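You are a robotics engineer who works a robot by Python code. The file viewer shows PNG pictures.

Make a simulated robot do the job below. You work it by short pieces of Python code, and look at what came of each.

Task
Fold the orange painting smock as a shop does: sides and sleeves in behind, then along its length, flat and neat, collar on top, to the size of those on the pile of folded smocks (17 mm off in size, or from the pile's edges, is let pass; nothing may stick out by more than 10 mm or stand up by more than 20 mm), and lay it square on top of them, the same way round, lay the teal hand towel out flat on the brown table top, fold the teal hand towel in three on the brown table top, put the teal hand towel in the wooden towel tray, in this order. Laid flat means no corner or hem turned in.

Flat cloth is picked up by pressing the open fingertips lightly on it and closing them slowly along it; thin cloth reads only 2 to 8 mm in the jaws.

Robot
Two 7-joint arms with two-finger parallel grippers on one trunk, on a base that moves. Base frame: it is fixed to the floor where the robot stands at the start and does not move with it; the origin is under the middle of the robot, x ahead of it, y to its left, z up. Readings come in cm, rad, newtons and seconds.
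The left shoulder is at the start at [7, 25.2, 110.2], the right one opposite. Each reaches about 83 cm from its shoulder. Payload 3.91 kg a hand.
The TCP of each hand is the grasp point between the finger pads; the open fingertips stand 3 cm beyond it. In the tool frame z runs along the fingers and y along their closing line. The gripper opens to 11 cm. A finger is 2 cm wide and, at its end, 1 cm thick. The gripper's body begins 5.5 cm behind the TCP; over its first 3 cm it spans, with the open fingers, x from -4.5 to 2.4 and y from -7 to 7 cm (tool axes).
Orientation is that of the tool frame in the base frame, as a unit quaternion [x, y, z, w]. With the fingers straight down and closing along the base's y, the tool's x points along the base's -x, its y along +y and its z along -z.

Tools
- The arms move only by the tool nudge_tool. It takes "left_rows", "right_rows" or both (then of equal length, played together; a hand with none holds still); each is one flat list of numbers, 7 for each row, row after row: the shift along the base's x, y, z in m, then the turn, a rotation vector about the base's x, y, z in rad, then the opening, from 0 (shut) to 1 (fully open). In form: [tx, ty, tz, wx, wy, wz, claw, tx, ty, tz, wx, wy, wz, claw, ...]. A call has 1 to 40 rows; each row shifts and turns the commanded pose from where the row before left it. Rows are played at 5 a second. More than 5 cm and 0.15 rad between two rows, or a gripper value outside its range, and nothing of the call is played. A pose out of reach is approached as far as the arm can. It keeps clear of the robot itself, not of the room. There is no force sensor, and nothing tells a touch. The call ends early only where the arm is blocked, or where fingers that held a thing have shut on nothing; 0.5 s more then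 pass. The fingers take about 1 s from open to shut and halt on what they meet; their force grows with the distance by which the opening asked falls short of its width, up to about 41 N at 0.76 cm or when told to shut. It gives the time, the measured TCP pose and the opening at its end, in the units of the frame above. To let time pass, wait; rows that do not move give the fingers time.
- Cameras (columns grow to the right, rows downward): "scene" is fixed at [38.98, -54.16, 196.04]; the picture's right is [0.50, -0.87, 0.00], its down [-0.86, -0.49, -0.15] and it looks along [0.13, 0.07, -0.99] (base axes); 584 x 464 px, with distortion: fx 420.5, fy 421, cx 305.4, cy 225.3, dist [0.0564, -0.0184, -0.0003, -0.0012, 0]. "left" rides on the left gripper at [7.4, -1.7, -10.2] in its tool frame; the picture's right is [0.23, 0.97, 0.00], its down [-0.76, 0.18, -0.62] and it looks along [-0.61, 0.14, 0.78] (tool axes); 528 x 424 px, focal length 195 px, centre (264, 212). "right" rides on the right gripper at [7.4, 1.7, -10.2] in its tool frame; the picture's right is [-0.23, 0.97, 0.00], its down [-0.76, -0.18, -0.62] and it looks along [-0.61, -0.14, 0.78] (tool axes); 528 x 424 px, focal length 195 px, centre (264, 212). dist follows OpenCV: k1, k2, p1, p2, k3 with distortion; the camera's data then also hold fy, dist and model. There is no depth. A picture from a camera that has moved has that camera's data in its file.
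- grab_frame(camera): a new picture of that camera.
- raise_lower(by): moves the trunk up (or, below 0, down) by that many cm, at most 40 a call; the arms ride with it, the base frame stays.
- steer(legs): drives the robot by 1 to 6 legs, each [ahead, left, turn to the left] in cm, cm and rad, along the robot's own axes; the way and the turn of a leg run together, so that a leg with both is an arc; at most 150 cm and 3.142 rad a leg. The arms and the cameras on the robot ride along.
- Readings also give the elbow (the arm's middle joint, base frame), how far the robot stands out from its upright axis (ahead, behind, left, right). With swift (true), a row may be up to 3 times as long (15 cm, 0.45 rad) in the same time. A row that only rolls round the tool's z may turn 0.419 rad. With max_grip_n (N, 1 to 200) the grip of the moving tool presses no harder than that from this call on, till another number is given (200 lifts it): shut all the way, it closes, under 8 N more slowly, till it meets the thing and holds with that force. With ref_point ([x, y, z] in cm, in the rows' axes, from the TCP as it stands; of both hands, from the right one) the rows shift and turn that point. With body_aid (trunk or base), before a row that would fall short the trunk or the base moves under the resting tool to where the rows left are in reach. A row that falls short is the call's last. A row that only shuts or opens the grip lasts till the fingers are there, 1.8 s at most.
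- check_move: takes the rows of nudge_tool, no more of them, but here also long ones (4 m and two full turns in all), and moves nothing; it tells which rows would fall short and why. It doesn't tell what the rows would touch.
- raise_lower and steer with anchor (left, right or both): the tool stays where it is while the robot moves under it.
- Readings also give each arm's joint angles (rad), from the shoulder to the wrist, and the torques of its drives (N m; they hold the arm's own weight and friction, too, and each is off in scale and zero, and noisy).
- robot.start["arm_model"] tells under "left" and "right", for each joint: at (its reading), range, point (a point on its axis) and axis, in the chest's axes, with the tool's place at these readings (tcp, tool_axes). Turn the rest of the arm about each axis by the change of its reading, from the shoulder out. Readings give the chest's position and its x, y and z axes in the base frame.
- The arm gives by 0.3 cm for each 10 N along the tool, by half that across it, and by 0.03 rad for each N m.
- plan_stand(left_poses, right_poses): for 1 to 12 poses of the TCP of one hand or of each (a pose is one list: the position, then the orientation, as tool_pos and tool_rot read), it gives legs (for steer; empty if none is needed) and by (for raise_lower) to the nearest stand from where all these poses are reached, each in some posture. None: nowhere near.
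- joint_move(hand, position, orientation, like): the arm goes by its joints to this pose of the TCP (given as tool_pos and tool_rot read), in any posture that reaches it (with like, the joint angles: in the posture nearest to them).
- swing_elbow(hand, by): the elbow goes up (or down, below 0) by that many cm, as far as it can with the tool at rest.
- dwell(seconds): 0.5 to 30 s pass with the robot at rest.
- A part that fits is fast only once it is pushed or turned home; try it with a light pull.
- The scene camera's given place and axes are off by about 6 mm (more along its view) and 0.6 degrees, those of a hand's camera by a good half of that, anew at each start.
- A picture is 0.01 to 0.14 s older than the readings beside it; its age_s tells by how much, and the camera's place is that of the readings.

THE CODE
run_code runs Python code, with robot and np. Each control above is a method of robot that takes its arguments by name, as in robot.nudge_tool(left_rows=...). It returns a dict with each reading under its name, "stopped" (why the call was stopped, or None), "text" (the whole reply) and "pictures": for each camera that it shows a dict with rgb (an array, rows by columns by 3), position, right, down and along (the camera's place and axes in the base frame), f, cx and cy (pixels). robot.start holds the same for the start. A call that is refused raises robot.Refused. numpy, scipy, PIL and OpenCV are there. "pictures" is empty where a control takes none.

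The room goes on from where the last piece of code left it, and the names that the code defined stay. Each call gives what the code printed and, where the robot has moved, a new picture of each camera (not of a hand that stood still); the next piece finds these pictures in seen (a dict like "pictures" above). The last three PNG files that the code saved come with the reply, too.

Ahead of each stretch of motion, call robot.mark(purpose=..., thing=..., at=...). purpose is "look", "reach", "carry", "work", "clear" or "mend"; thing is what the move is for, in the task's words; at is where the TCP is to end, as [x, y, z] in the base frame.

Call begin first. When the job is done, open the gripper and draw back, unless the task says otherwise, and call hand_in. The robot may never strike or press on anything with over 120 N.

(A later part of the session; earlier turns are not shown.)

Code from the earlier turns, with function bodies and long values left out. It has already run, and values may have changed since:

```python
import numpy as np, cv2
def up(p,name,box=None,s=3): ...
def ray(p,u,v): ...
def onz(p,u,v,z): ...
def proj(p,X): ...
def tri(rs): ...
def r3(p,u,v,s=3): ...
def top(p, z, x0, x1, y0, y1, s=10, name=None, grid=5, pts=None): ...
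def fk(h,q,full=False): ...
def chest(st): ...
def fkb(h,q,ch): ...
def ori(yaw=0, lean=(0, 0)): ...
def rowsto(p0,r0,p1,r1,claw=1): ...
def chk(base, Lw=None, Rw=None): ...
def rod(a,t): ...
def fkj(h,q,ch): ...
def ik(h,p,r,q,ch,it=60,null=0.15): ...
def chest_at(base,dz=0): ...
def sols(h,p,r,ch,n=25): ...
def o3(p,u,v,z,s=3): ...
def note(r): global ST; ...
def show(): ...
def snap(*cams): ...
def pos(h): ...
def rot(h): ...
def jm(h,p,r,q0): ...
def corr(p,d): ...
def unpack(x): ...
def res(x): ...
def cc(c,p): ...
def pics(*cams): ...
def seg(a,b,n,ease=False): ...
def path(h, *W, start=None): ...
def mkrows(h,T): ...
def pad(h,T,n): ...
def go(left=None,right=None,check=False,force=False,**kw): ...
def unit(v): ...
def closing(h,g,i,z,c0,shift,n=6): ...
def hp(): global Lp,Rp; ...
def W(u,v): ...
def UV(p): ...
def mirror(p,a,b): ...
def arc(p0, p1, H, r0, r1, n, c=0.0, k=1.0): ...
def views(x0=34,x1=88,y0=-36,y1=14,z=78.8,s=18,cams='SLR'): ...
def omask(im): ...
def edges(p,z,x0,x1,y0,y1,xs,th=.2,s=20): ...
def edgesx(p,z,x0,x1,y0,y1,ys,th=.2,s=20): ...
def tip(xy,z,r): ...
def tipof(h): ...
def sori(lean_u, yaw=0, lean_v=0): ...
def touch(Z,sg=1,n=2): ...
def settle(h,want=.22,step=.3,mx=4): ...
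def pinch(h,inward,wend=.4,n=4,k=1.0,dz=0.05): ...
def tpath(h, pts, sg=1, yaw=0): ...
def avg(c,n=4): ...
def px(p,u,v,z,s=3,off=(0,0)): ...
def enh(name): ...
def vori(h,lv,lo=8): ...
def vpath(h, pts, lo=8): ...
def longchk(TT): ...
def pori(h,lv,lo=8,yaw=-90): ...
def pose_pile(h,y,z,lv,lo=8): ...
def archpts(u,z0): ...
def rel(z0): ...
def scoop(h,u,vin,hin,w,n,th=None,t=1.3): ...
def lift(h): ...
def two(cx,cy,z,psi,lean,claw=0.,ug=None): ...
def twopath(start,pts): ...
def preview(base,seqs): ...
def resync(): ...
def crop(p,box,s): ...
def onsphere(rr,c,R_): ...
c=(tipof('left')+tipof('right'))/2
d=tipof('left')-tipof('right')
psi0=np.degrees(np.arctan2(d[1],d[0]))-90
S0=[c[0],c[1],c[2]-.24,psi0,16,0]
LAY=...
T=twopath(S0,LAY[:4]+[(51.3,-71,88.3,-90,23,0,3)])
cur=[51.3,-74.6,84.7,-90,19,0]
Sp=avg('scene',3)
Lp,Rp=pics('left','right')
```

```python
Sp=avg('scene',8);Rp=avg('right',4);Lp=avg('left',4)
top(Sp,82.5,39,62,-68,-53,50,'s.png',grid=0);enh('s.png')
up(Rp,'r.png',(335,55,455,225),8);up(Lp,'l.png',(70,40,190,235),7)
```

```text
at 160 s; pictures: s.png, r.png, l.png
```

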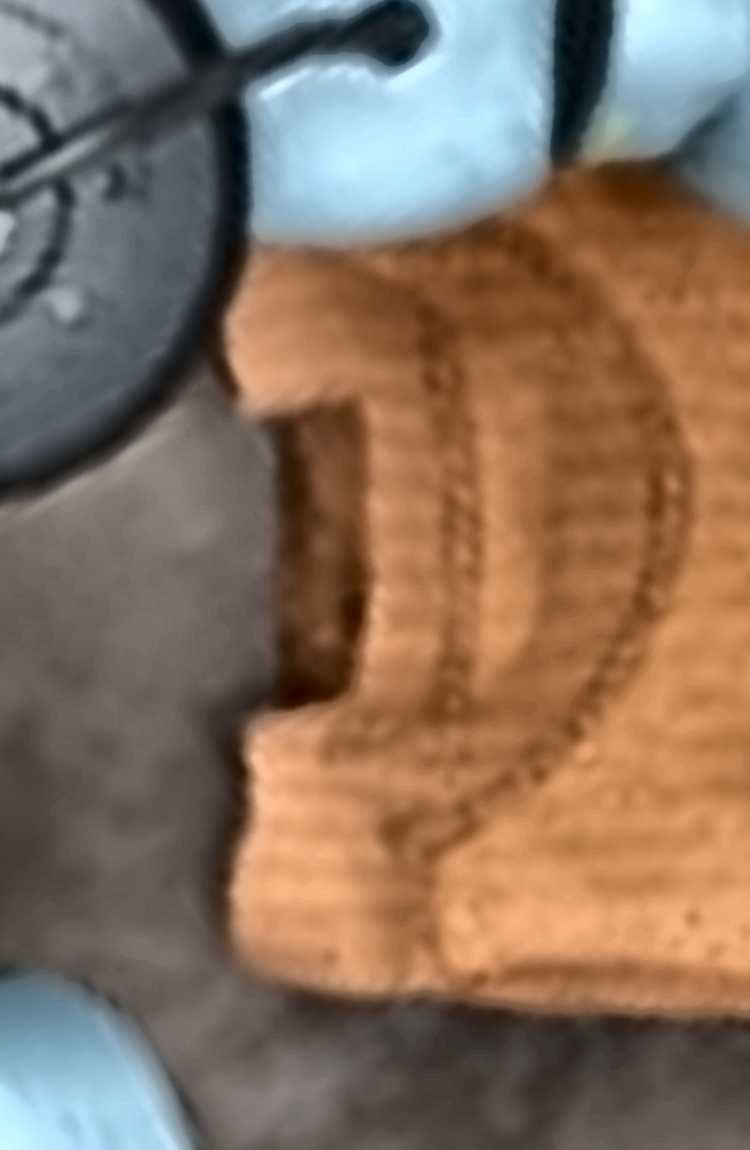

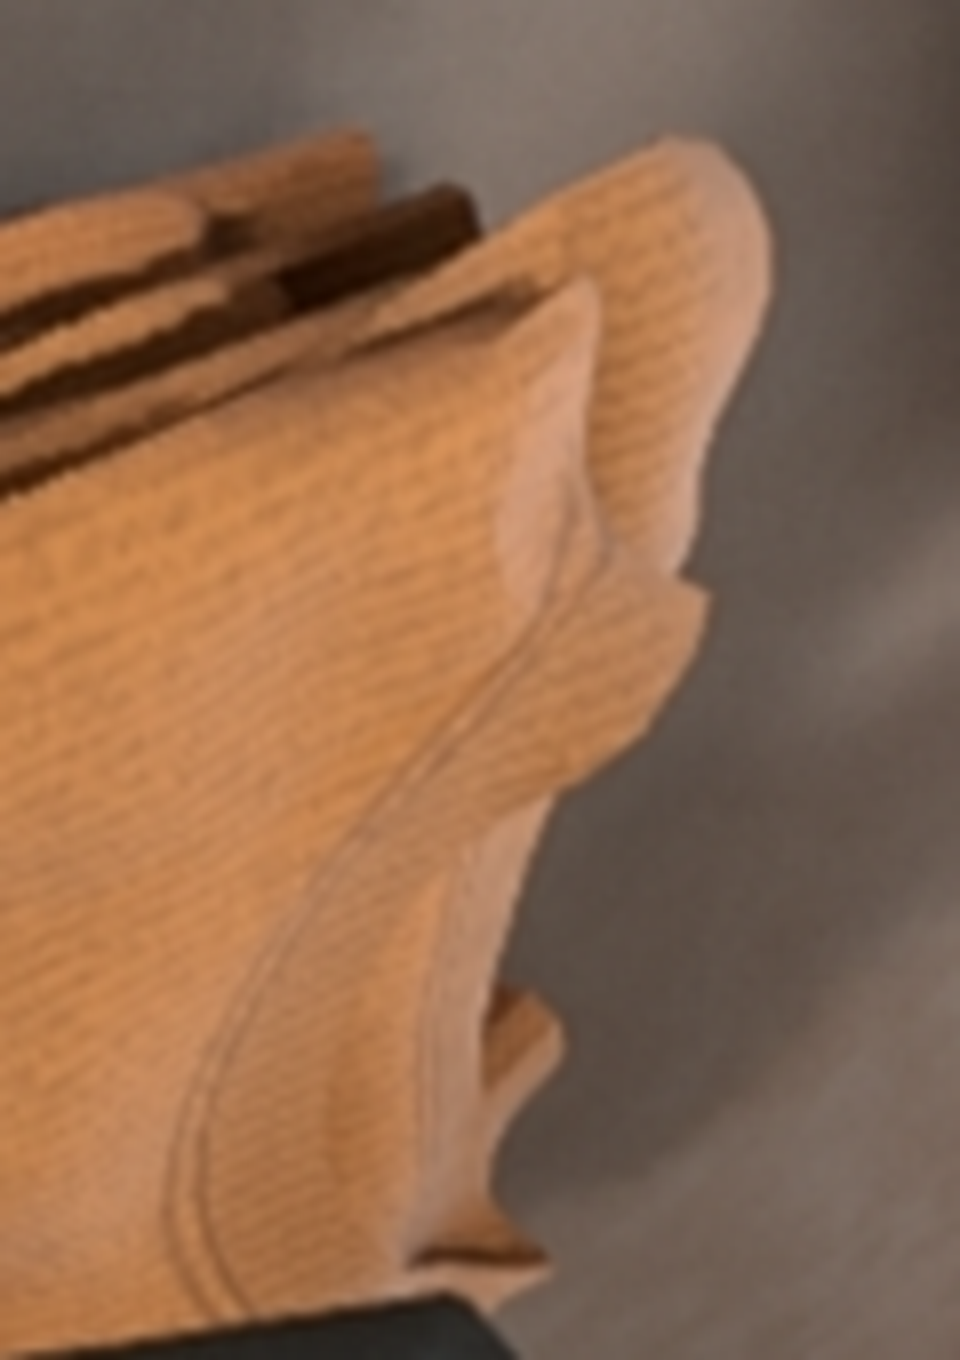

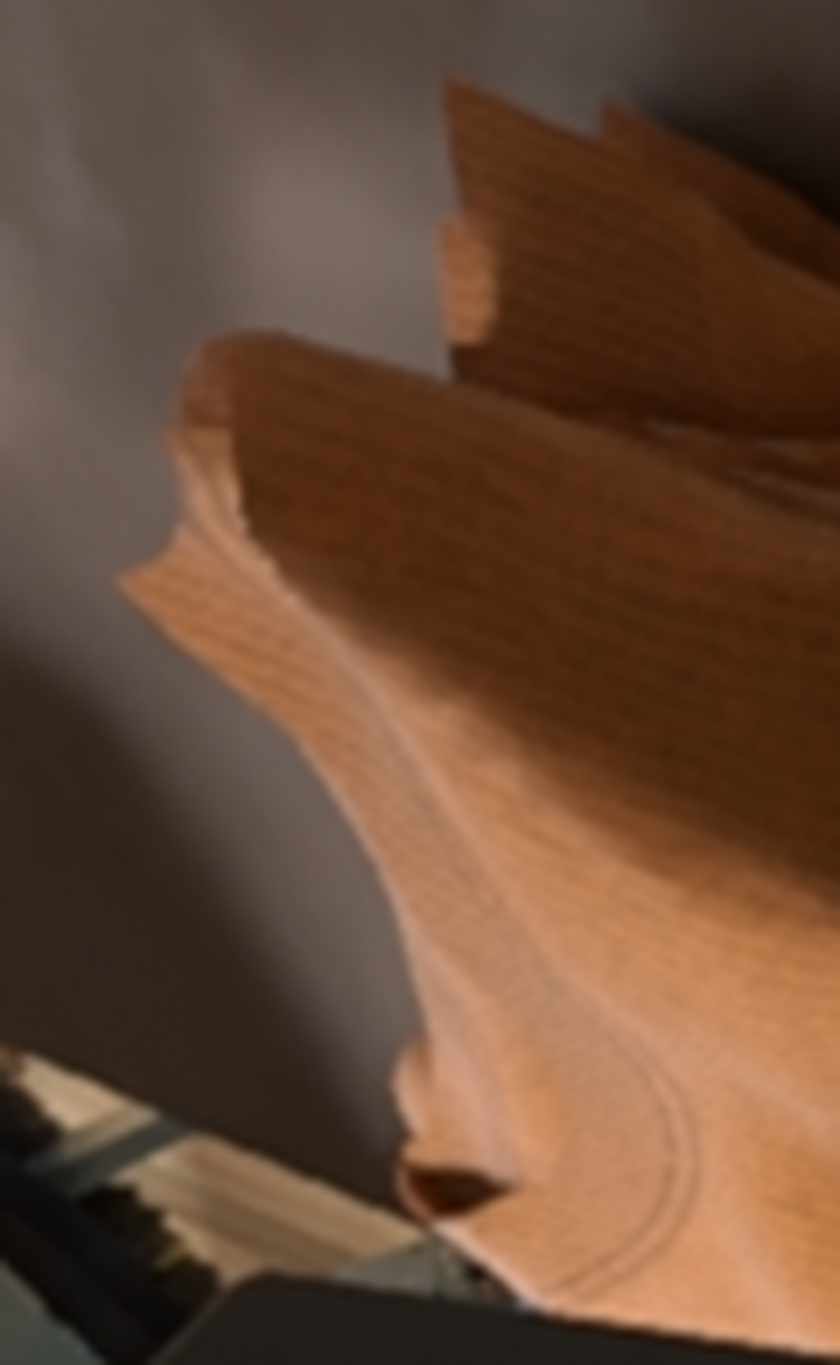

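```python
go(**twopath(cur,[(51.5,-76.2,84.8,-90,13,0,3)]));cur=[51.5,-76.2,84.8,-90,13,0]
Sp=avg('scene',6);Rp=avg('right',2);Lp=avg('left',2)
top(Sp,83,36,68,-84,-50,28,'s.png',grid=2);up(Lp,'l.png',(70,30,400,280),4);up(Rp,'r.png',(140,30,470,280),4)
```

```text
left cmd [ 57.46 -76.87  87.71] err [-0.06  0.1   0.06] rot 0.003 w 1.29 tq [26.98, 0.8, 3.63, -1.69, -0.07, 0.3, 0.01]
right cmd [ 45.54 -76.87  88.19] err [-0.07  0.06  0.11] rot 0.007 w 1.24 tq [21.33, 0.61, 5.7, 0.07, -0.42, 0.06, 0.11]
at 161 s; pictures: scene, right, left, s.png, l.png, r.png
```

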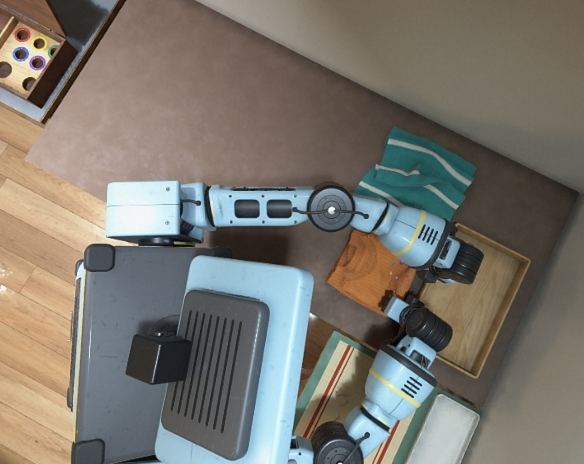

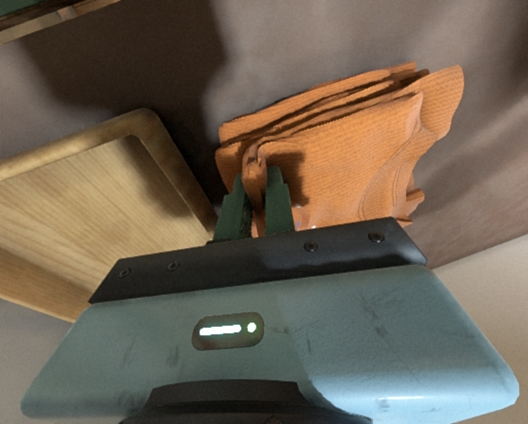

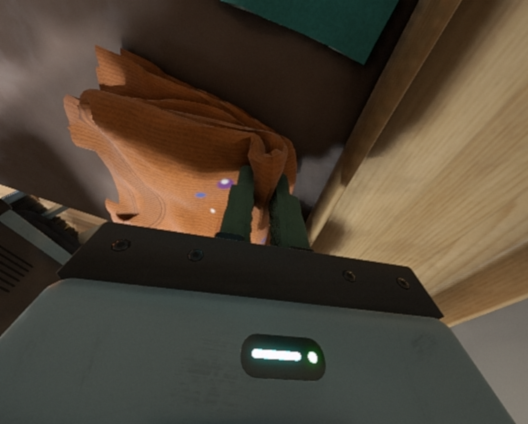

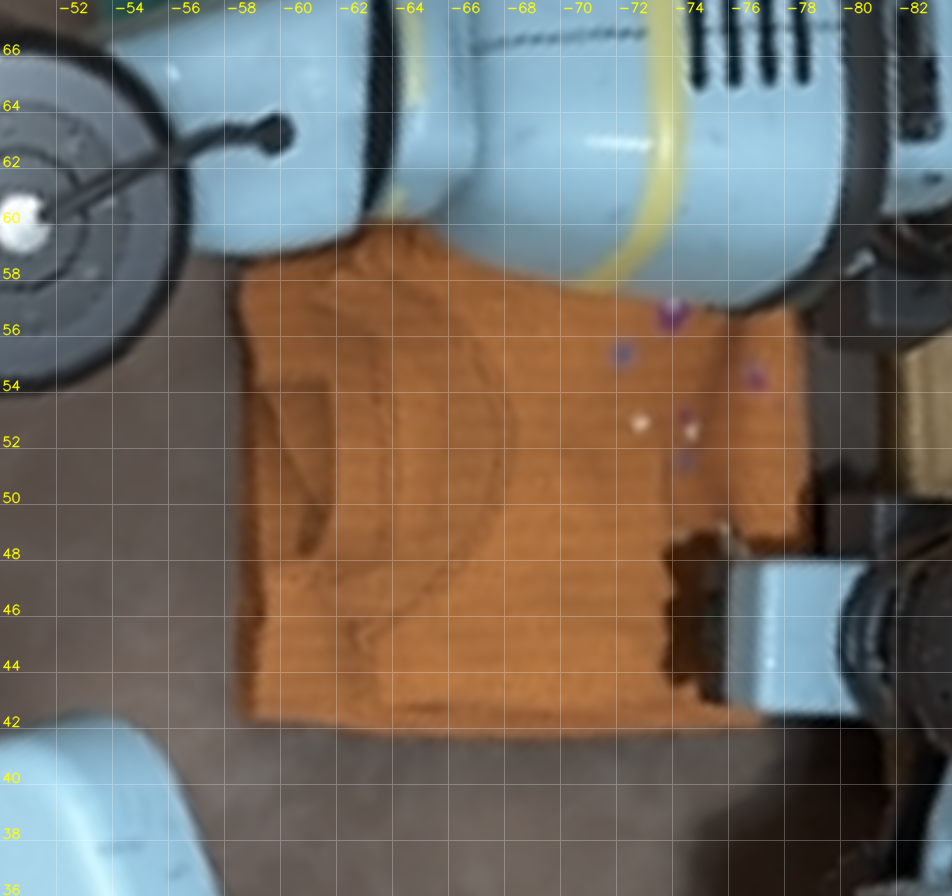

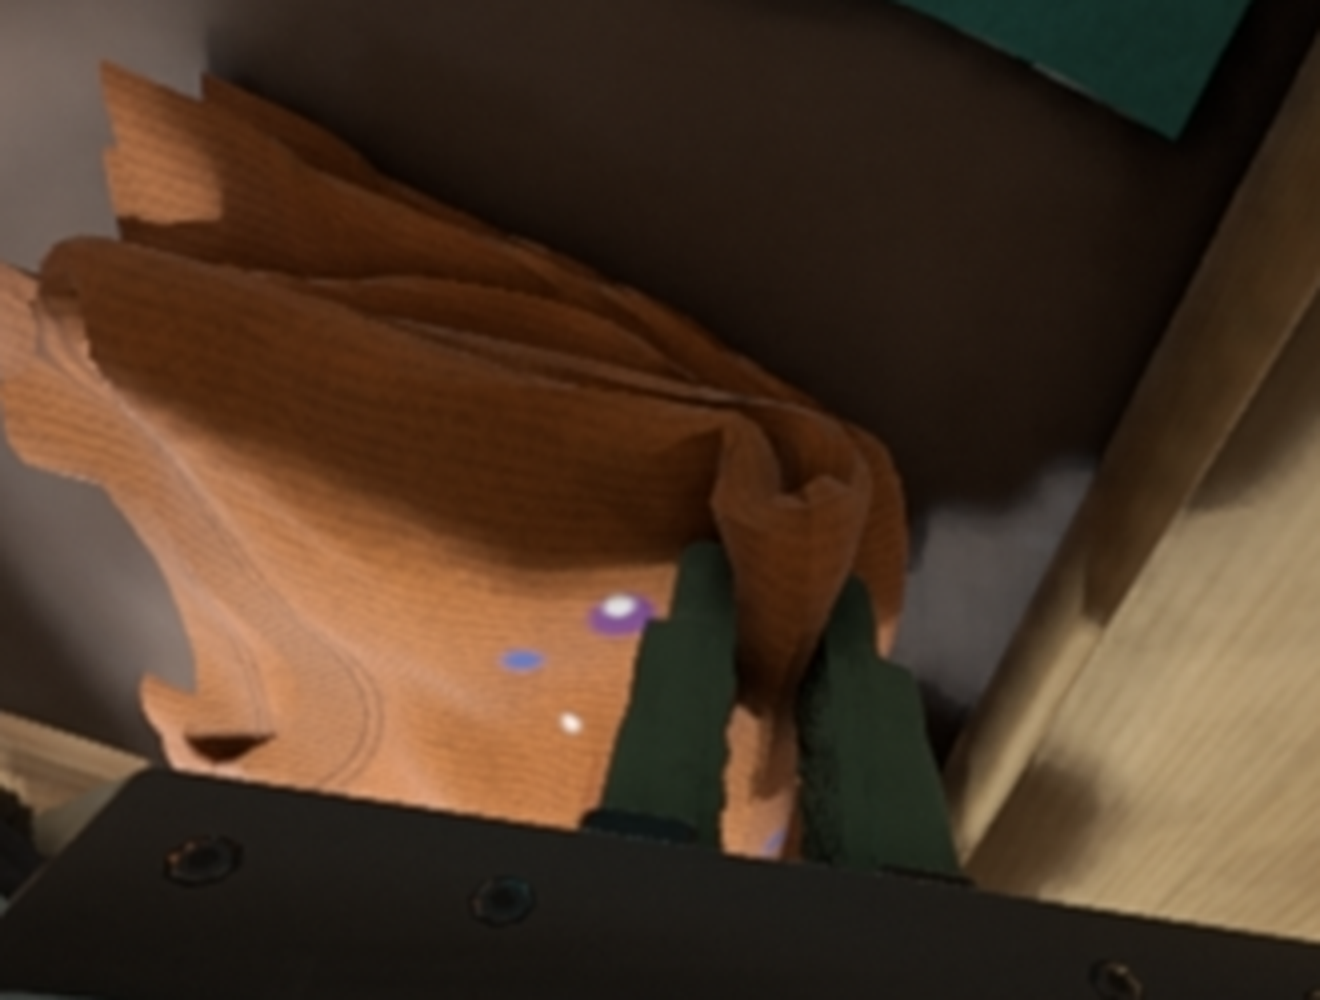

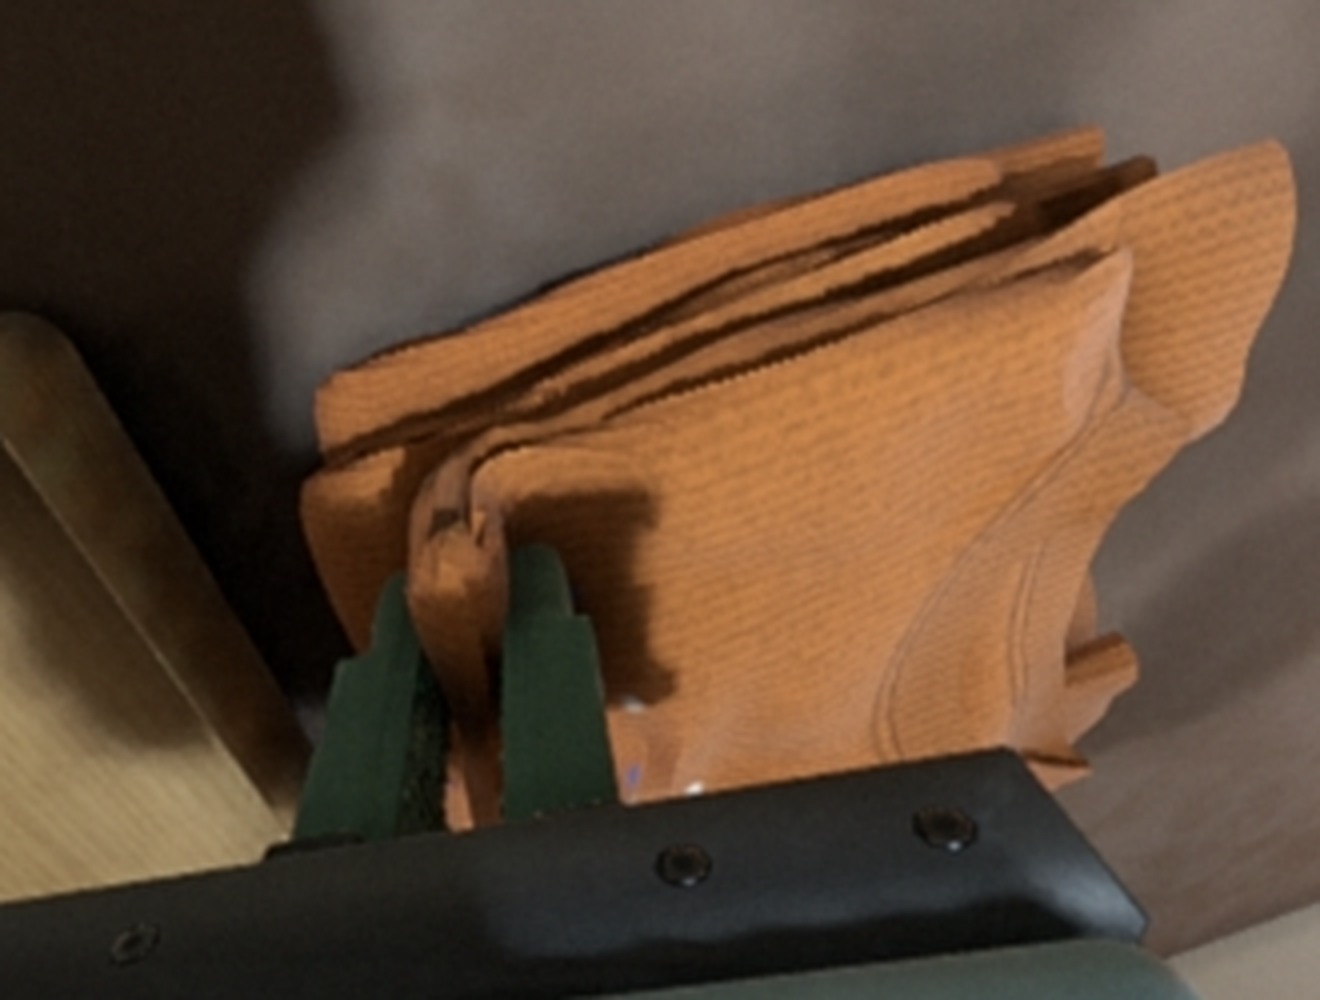

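```python
note(robot.dwell(seconds=1.5))
Sp=avg('scene',8);Rp=avg('right',2);Lp=avg('left',2)
top(Sp,83,39,62,-68,-53,50,'s.png',grid=0);enh('s.png')
up(Rp,'r.png',(360,50,480,225),8);up(Lp,'l.png',(50,40,190,235),7)
```

```text
at 163 s; pictures: scene, s.png, r.png, l.png
```

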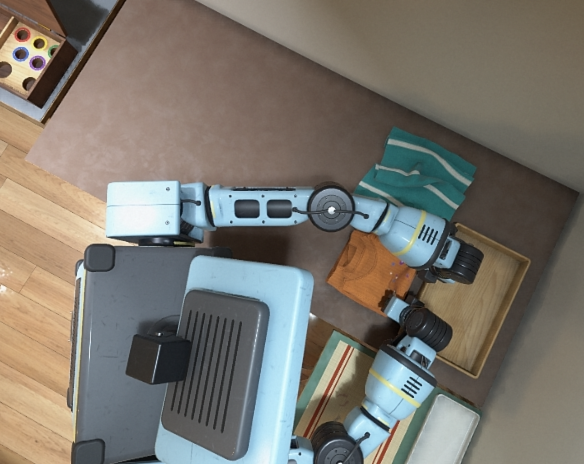

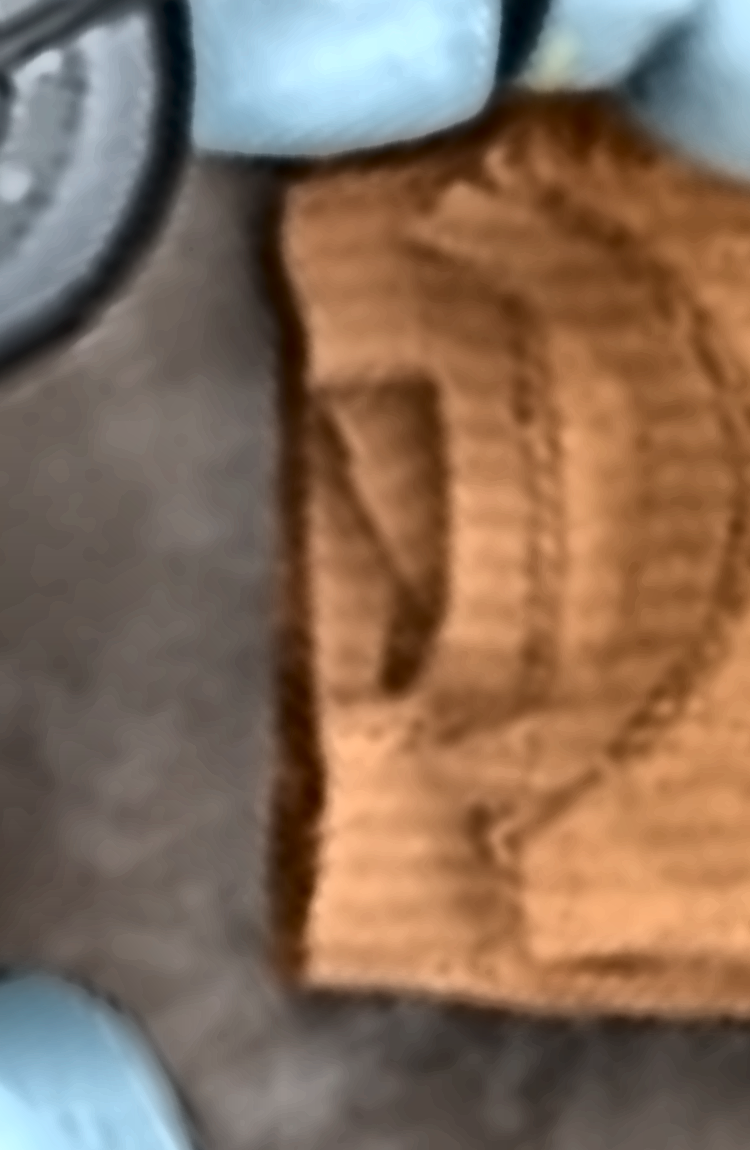

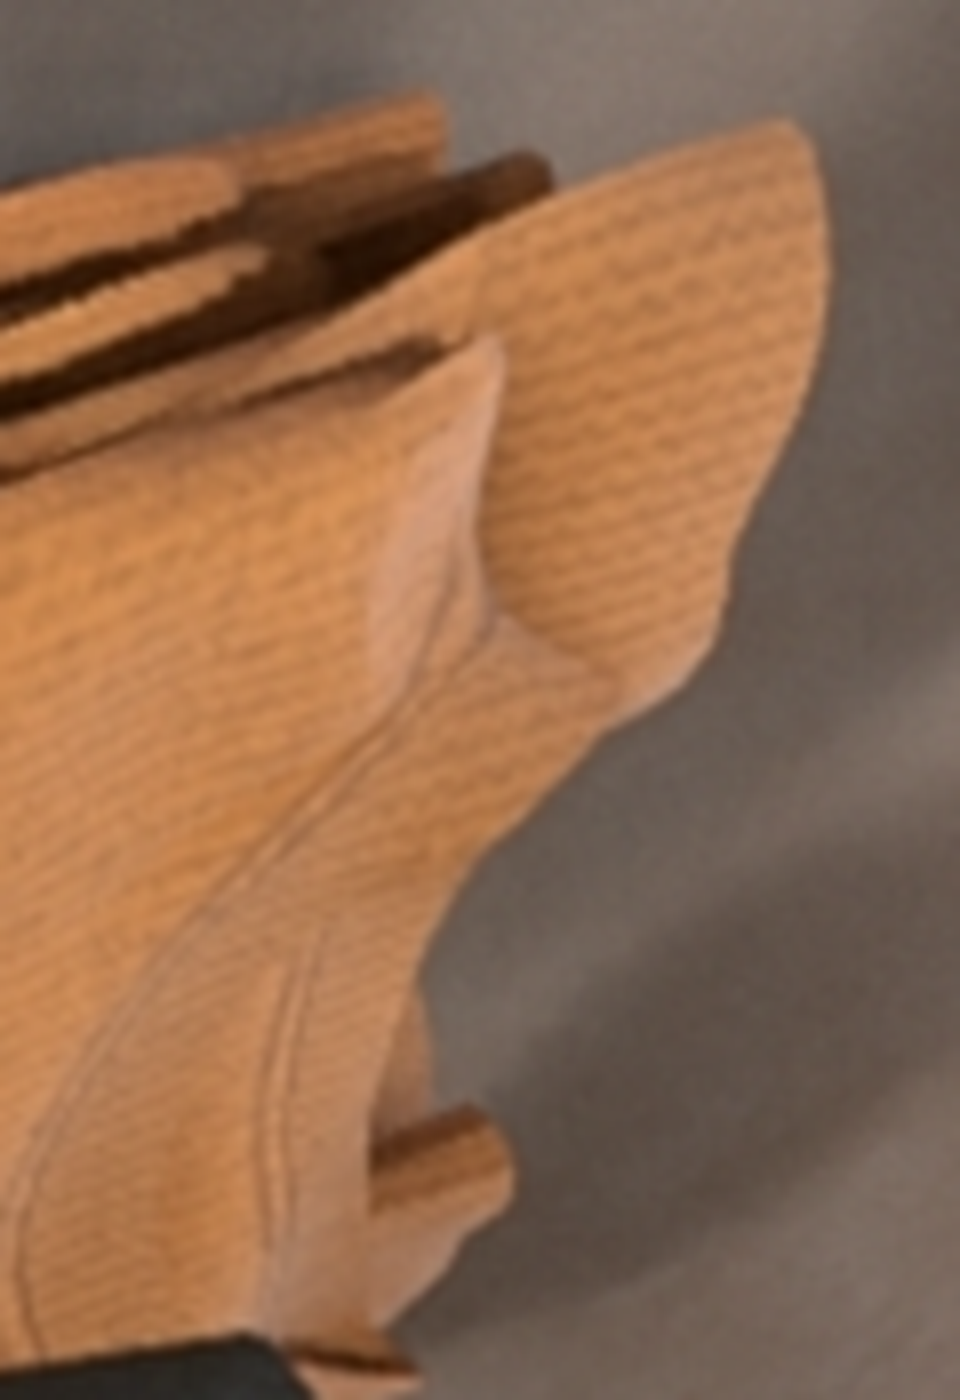

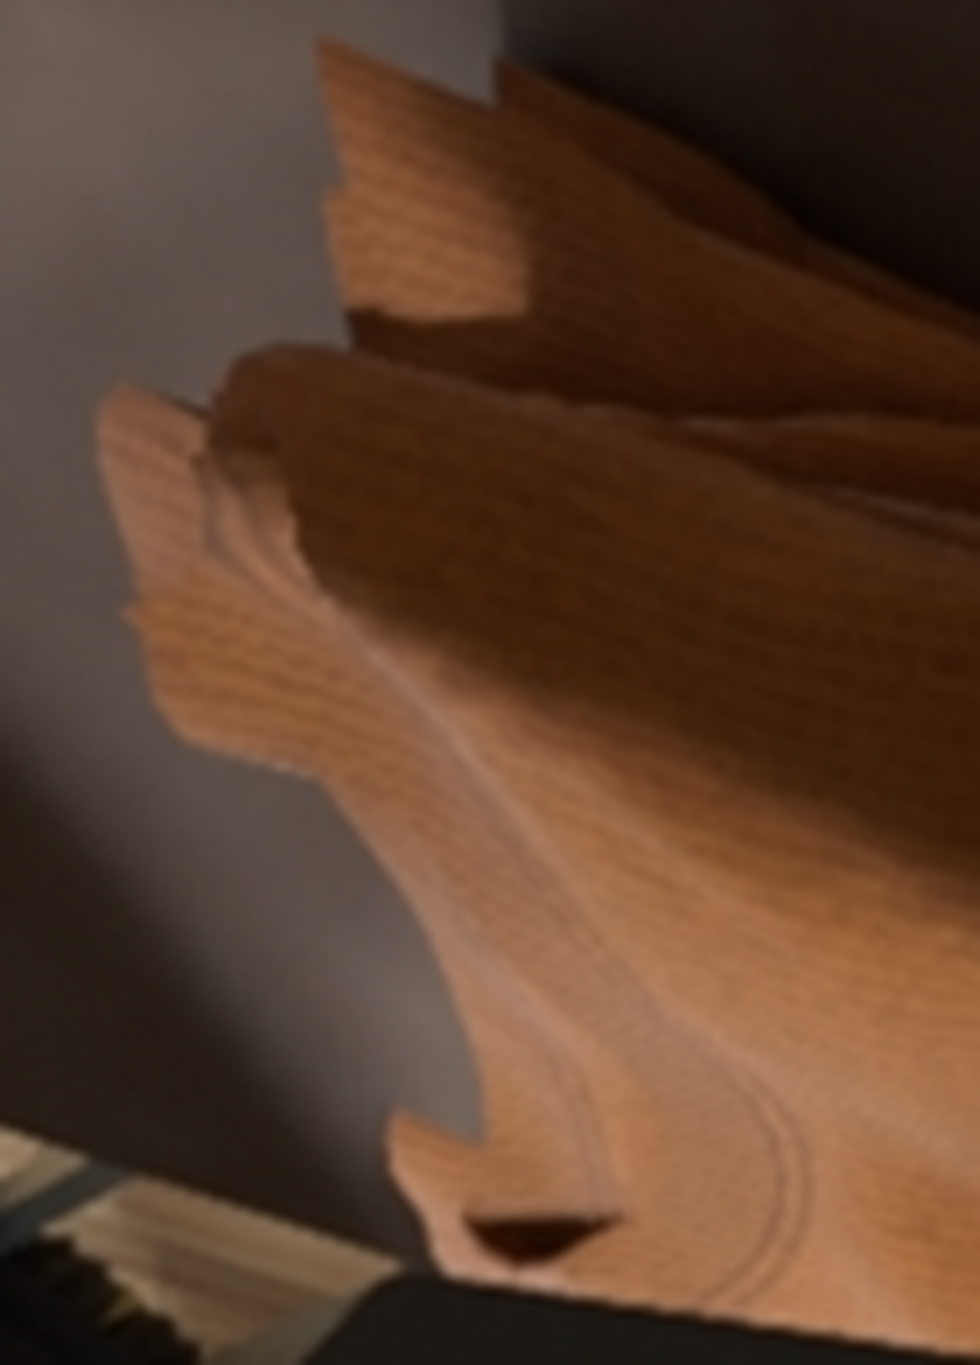

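```python
robot.mark(purpose='clear',thing='orange painting smock',at=[45.5,-76,96])
def at_inner(yi,zi,w,lean,n,cx=51.5):
    a=np.radians(lean);return (cx,yi-w/2*np.cos(a),zi-w/2*np.sin(a),-90,lean,w/11,n)
cur0=list(cur);cur0[5]=1.25/11
go(**twopath(cur0,[at_inner(-75.55,84.9,2.6,10,2),at_inner(-75.55,84.9,4.4,6,2),at_inner(-75.55,85,6.2,3,2)]))
cur=list(at_inner(-75.55,85,6.2,3,2)[:6])
go(**twopath(cur,[(51.5,-78.4,89,-90,2,.56,3),(51.5,-72,95,-90,0,.56,3)]));cur=[51.5,-72,95,-90,0,.56]
Sp=avg('scene',4);Rp=avg('right',2);Lp=avg('left',2)
top(Sp,84,36,68,-84,-50,28,'s.png',grid=2);up(Lp,'l.png',(70,0,400,260),4);up(Rp,'r.png',(140,0,470,260),4)
```

```text
left cmd [ 57.46 -78.8   87.82] err [-0.07  0.    0.07] rot 0.005 w 6.19 tq [26.45, 0.63, 4.32, -2.01, 0.04, 0.05, 0.04]
right cmd [ 45.54 -78.8   88.3 ] err [-0.08  0.07  0.08] rot 0.003 w 6.22 tq [21.09, -0.24, 6.45, -0.65, -0.15, 0.04, -0.02]
left cmd [ 57.46 -72.    97.99] err [-0.03  0.03  0.01] rot 0.004 w 6.18 tq [22.92, 0.15, 5.64, -1.87, 0.2, -0.03, 0.01]
right cmd [ 45.54 -72.    98.47] err [-0.1  -0.03 -0.01] rot 0.002 w 6.22 tq [20.18, 0.08, 7.86, -1.15, 0.07, 0.05, -0.03]
at 167 s; pictures: scene, right, left, s.png, l.png, r.png
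```

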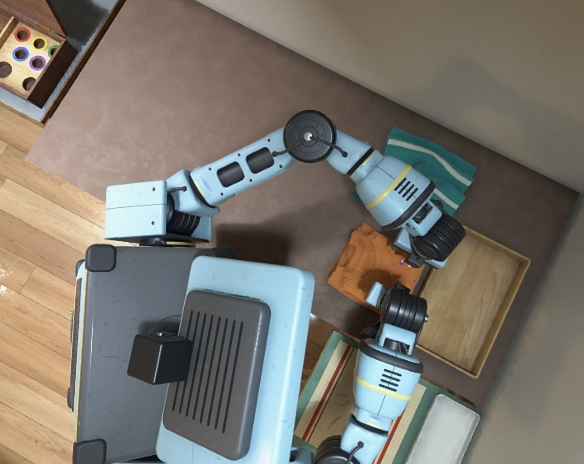

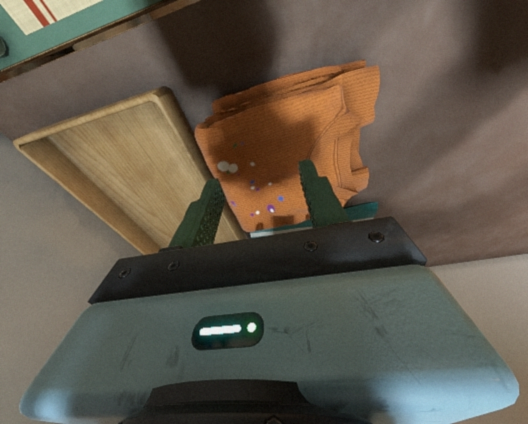

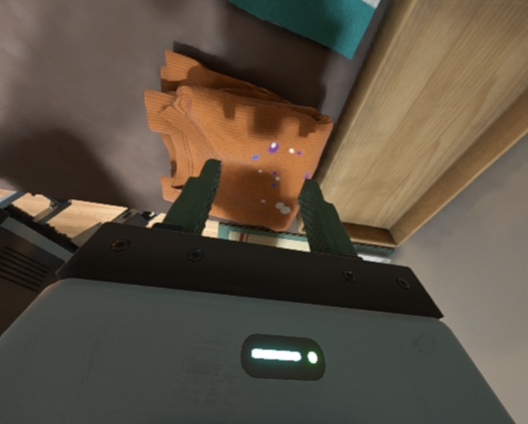

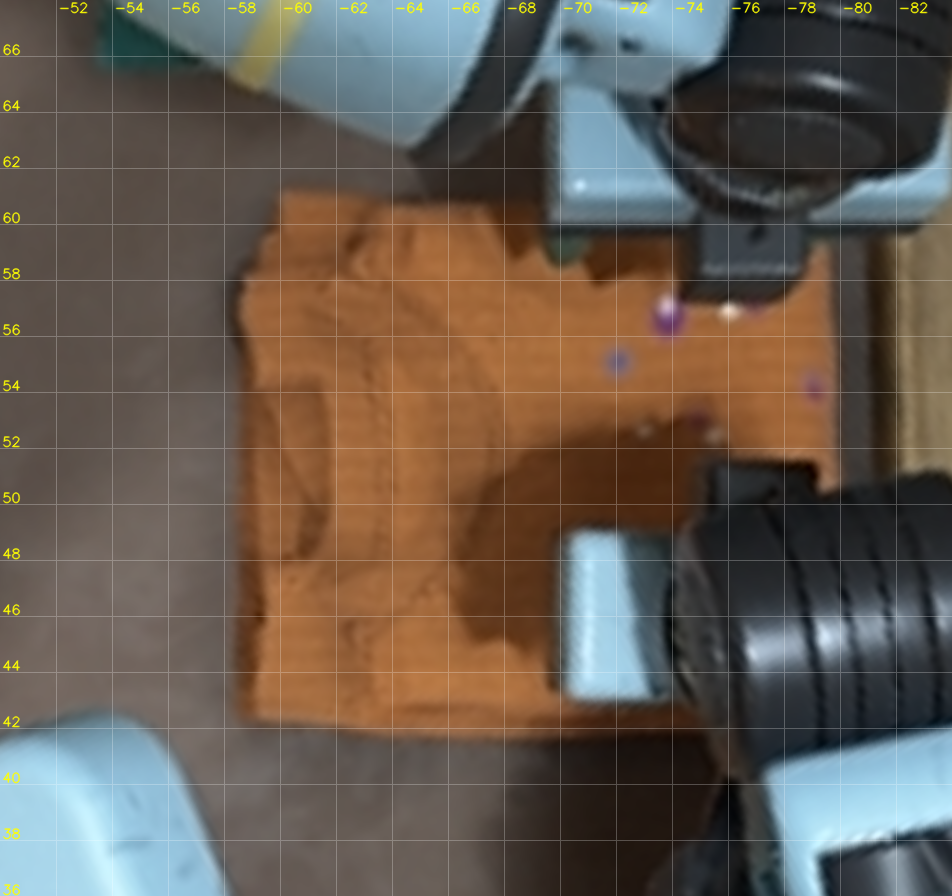

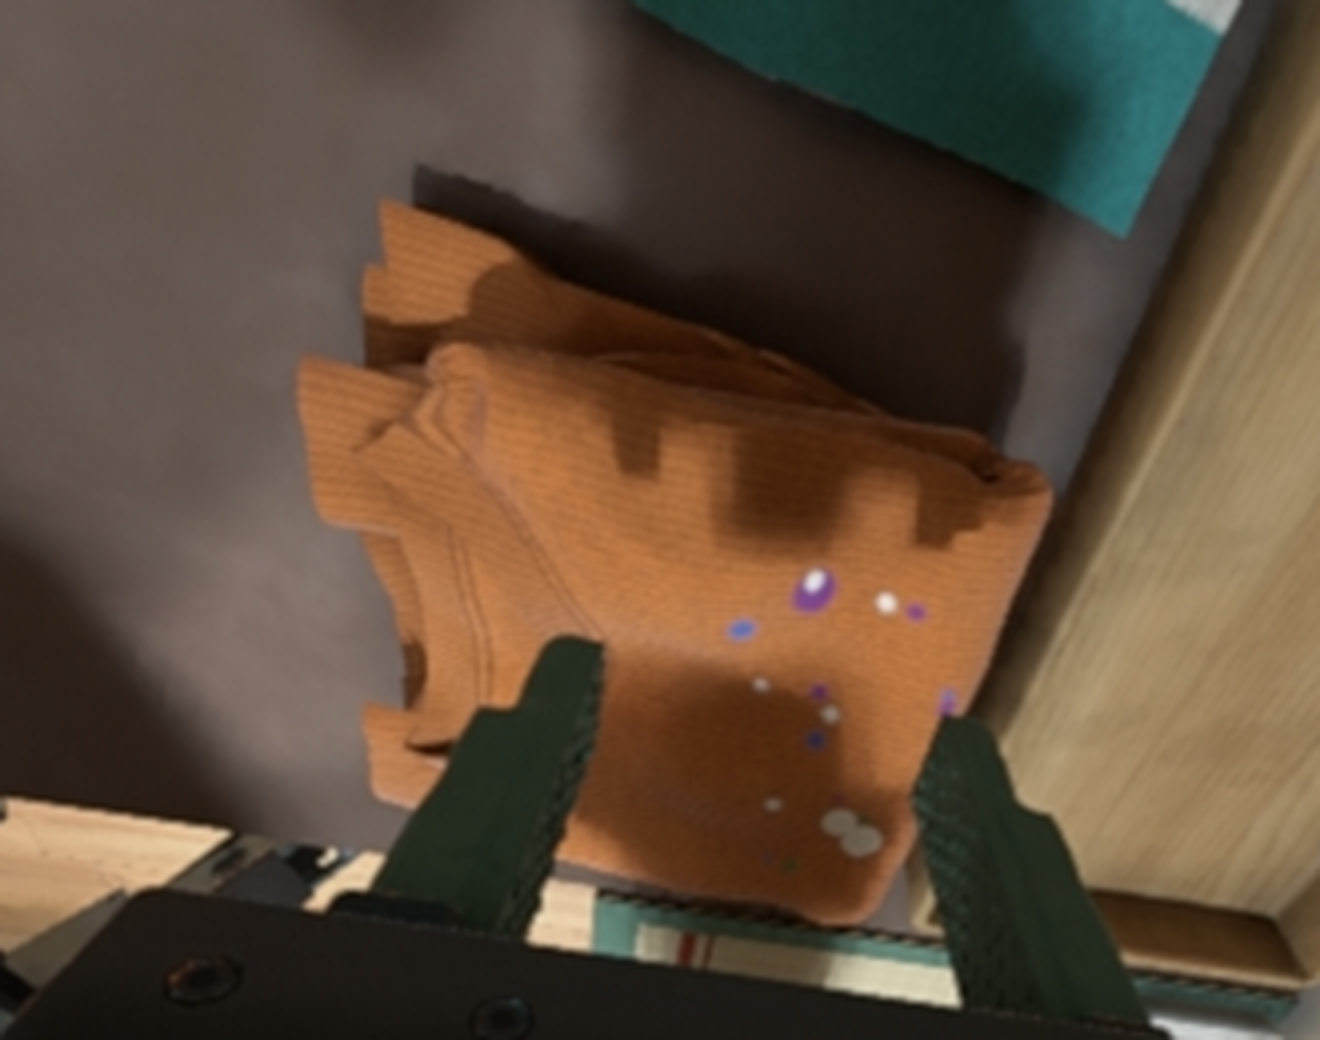

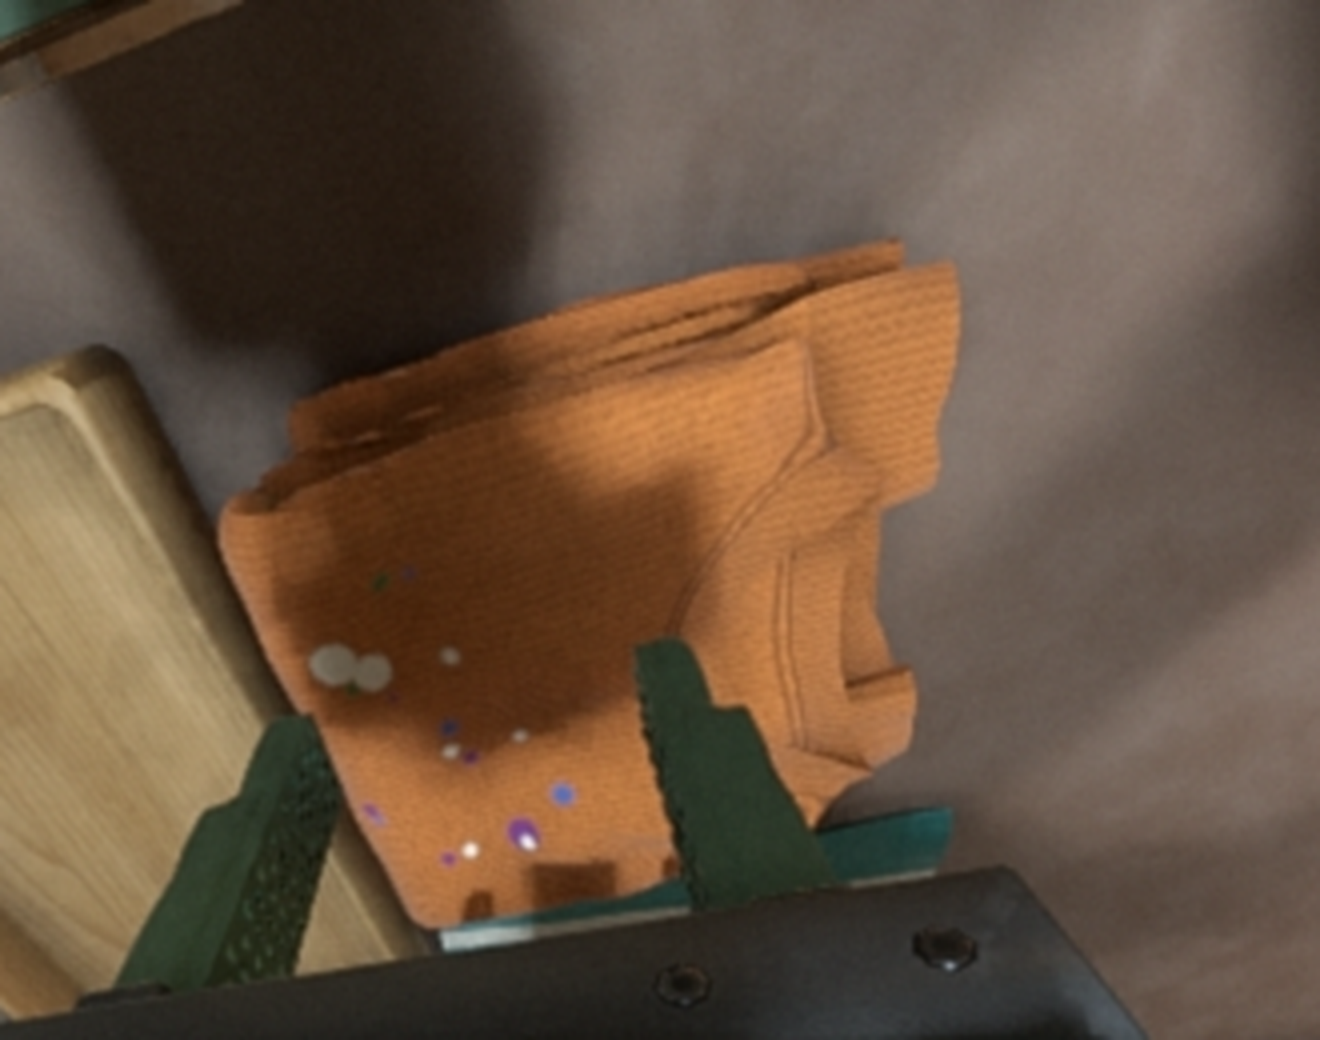

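```python
import inspect
Sn=avg('scene',5);Lp=avg('left',3);Rp=avg('right',3)
up(Sn,'s.png',None,2);up(Lp,'l.png',None,2);up(Rp,'r.png',None,2)
print(Lp['position'],Rp['position'])
```

```text
[ 65.4  -70.43 107.61] [ 37.3  -70.16 107.92]
at 167 s; pictures: s.png, l.png, r.png
```

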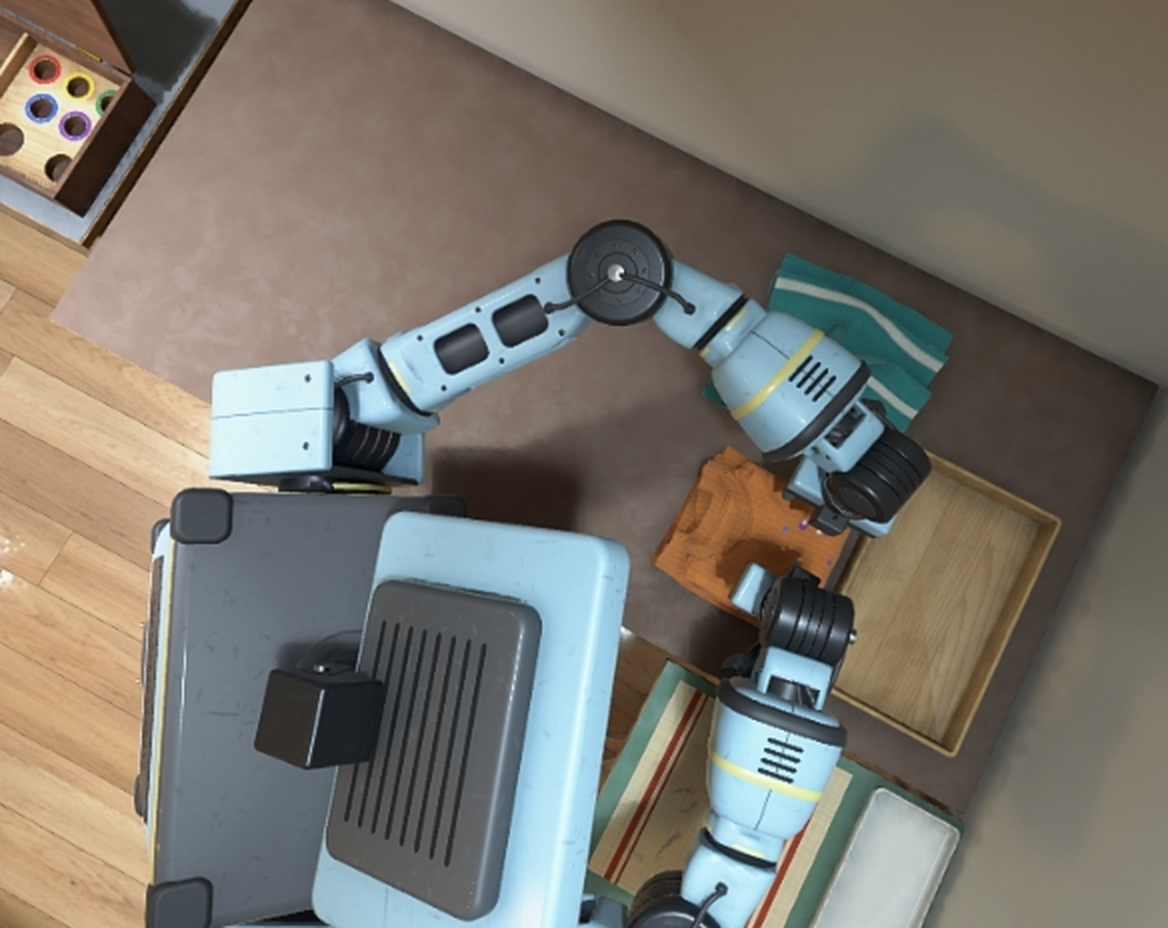

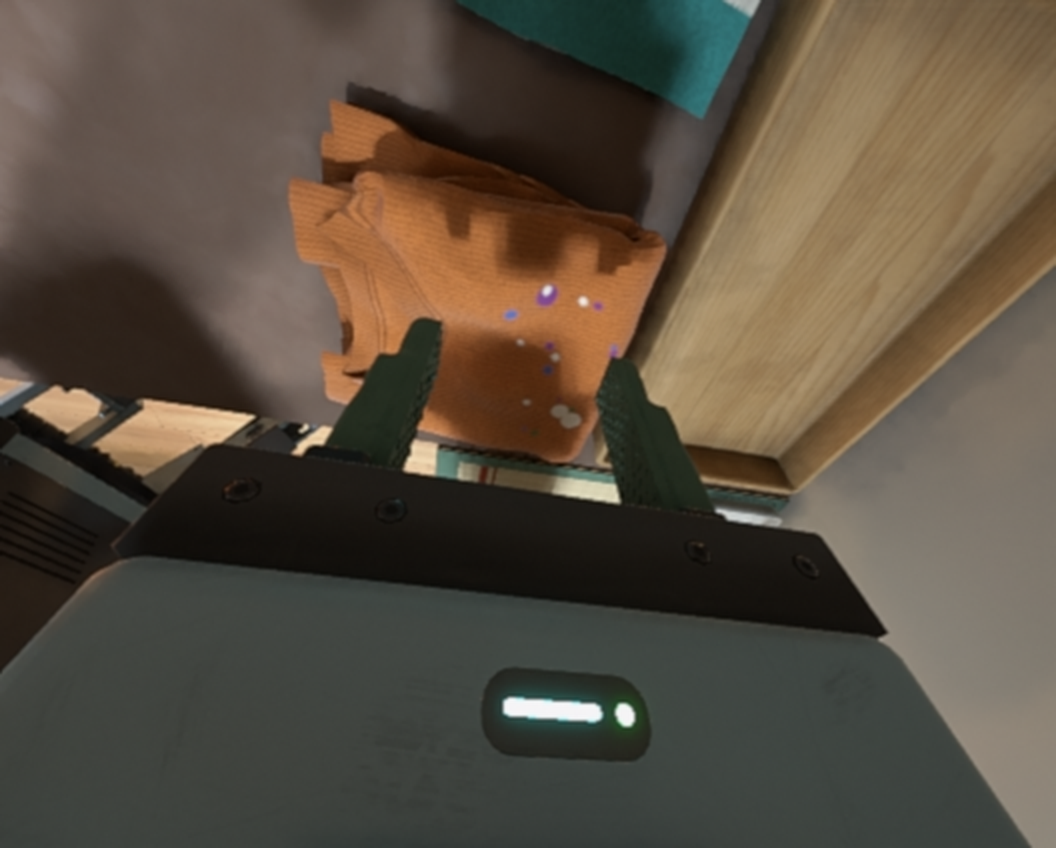

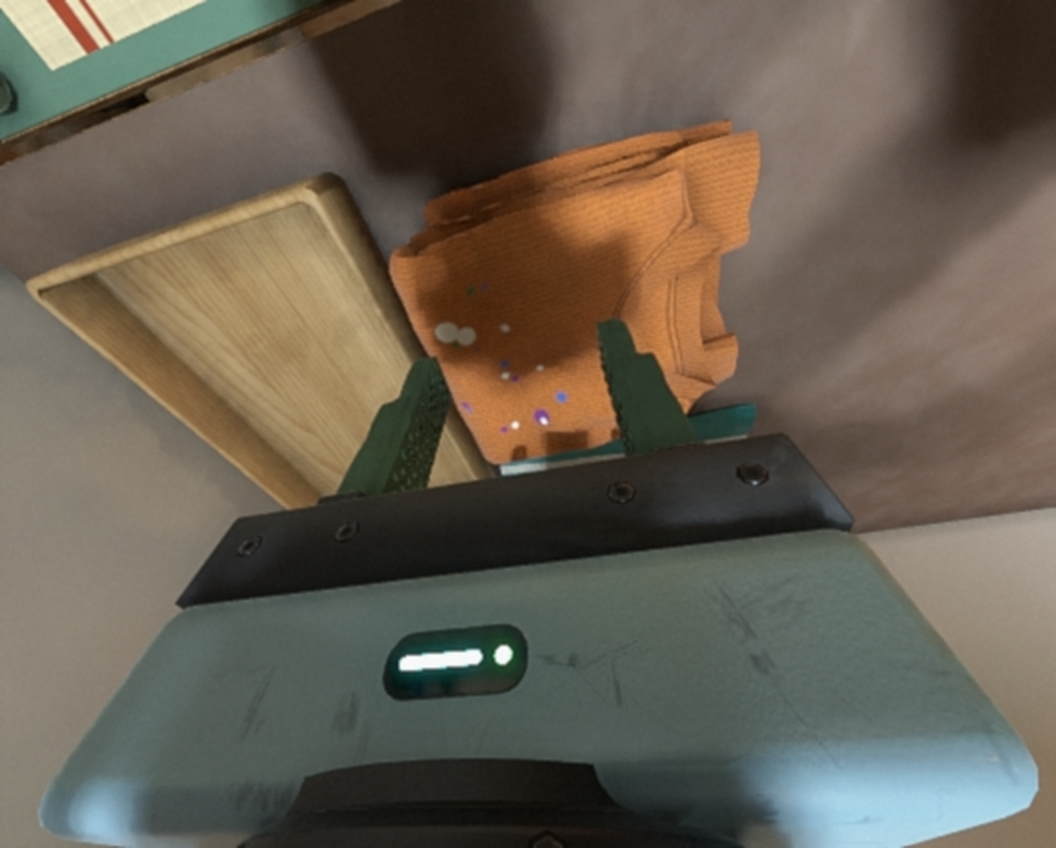

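```python
D={'w4':((761,685),(520,736)),'w3':((831,714),(451,751)),'w5':((886,602),(470,850)),'blue':((742,629),(563,795)),'purple':((814,592),(523,833)),'bigw':((861,839),(333,665)),'w2':((773,804),(450,656)),'green':((789,865),(379,582))}
def rc(p,u,v,off,s=4): return ray(p,(u+.5)/s-.5+off[0],(v+.5)/s-.5+off[1])
for k,(a,b) in D.items():
    print(k,tri([rc(Lp,*a,(70,0)),rc(Rp,*b,(140,0))]))
up(Lp,'l.png',(120,20,370,250),5);up(Rp,'r.png',(170,40,420,250),5);up(Sn,'s.png',(310,200,450,330),8)
```

```text
w4 (array([ 52.31, -72.48,  86.24]), [0.01, 0.01])
w3 (array([ 52.08, -74.81,  86.66]), [0.03, 0.03])
w5 (array([ 56.26, -75.21,  87.07]), [0.02, 0.02])
blue (array([ 54.5 , -71.46,  87.07]), [0.03, 0.03])
purple (array([ 56.01, -73.18,  86.94]), [0.03, 0.03])
bigw (array([ 47.76, -77.17,  87.38]), [0.02, 0.02])
w2 (array([ 48.39, -73.8 ,  87.16]), [0.0, 0.0])
green (array([ 45.72, -75.06,  87.23]), [0.03, 0.03])
at 167 s; pictures: l.png, r.png, s.png
```

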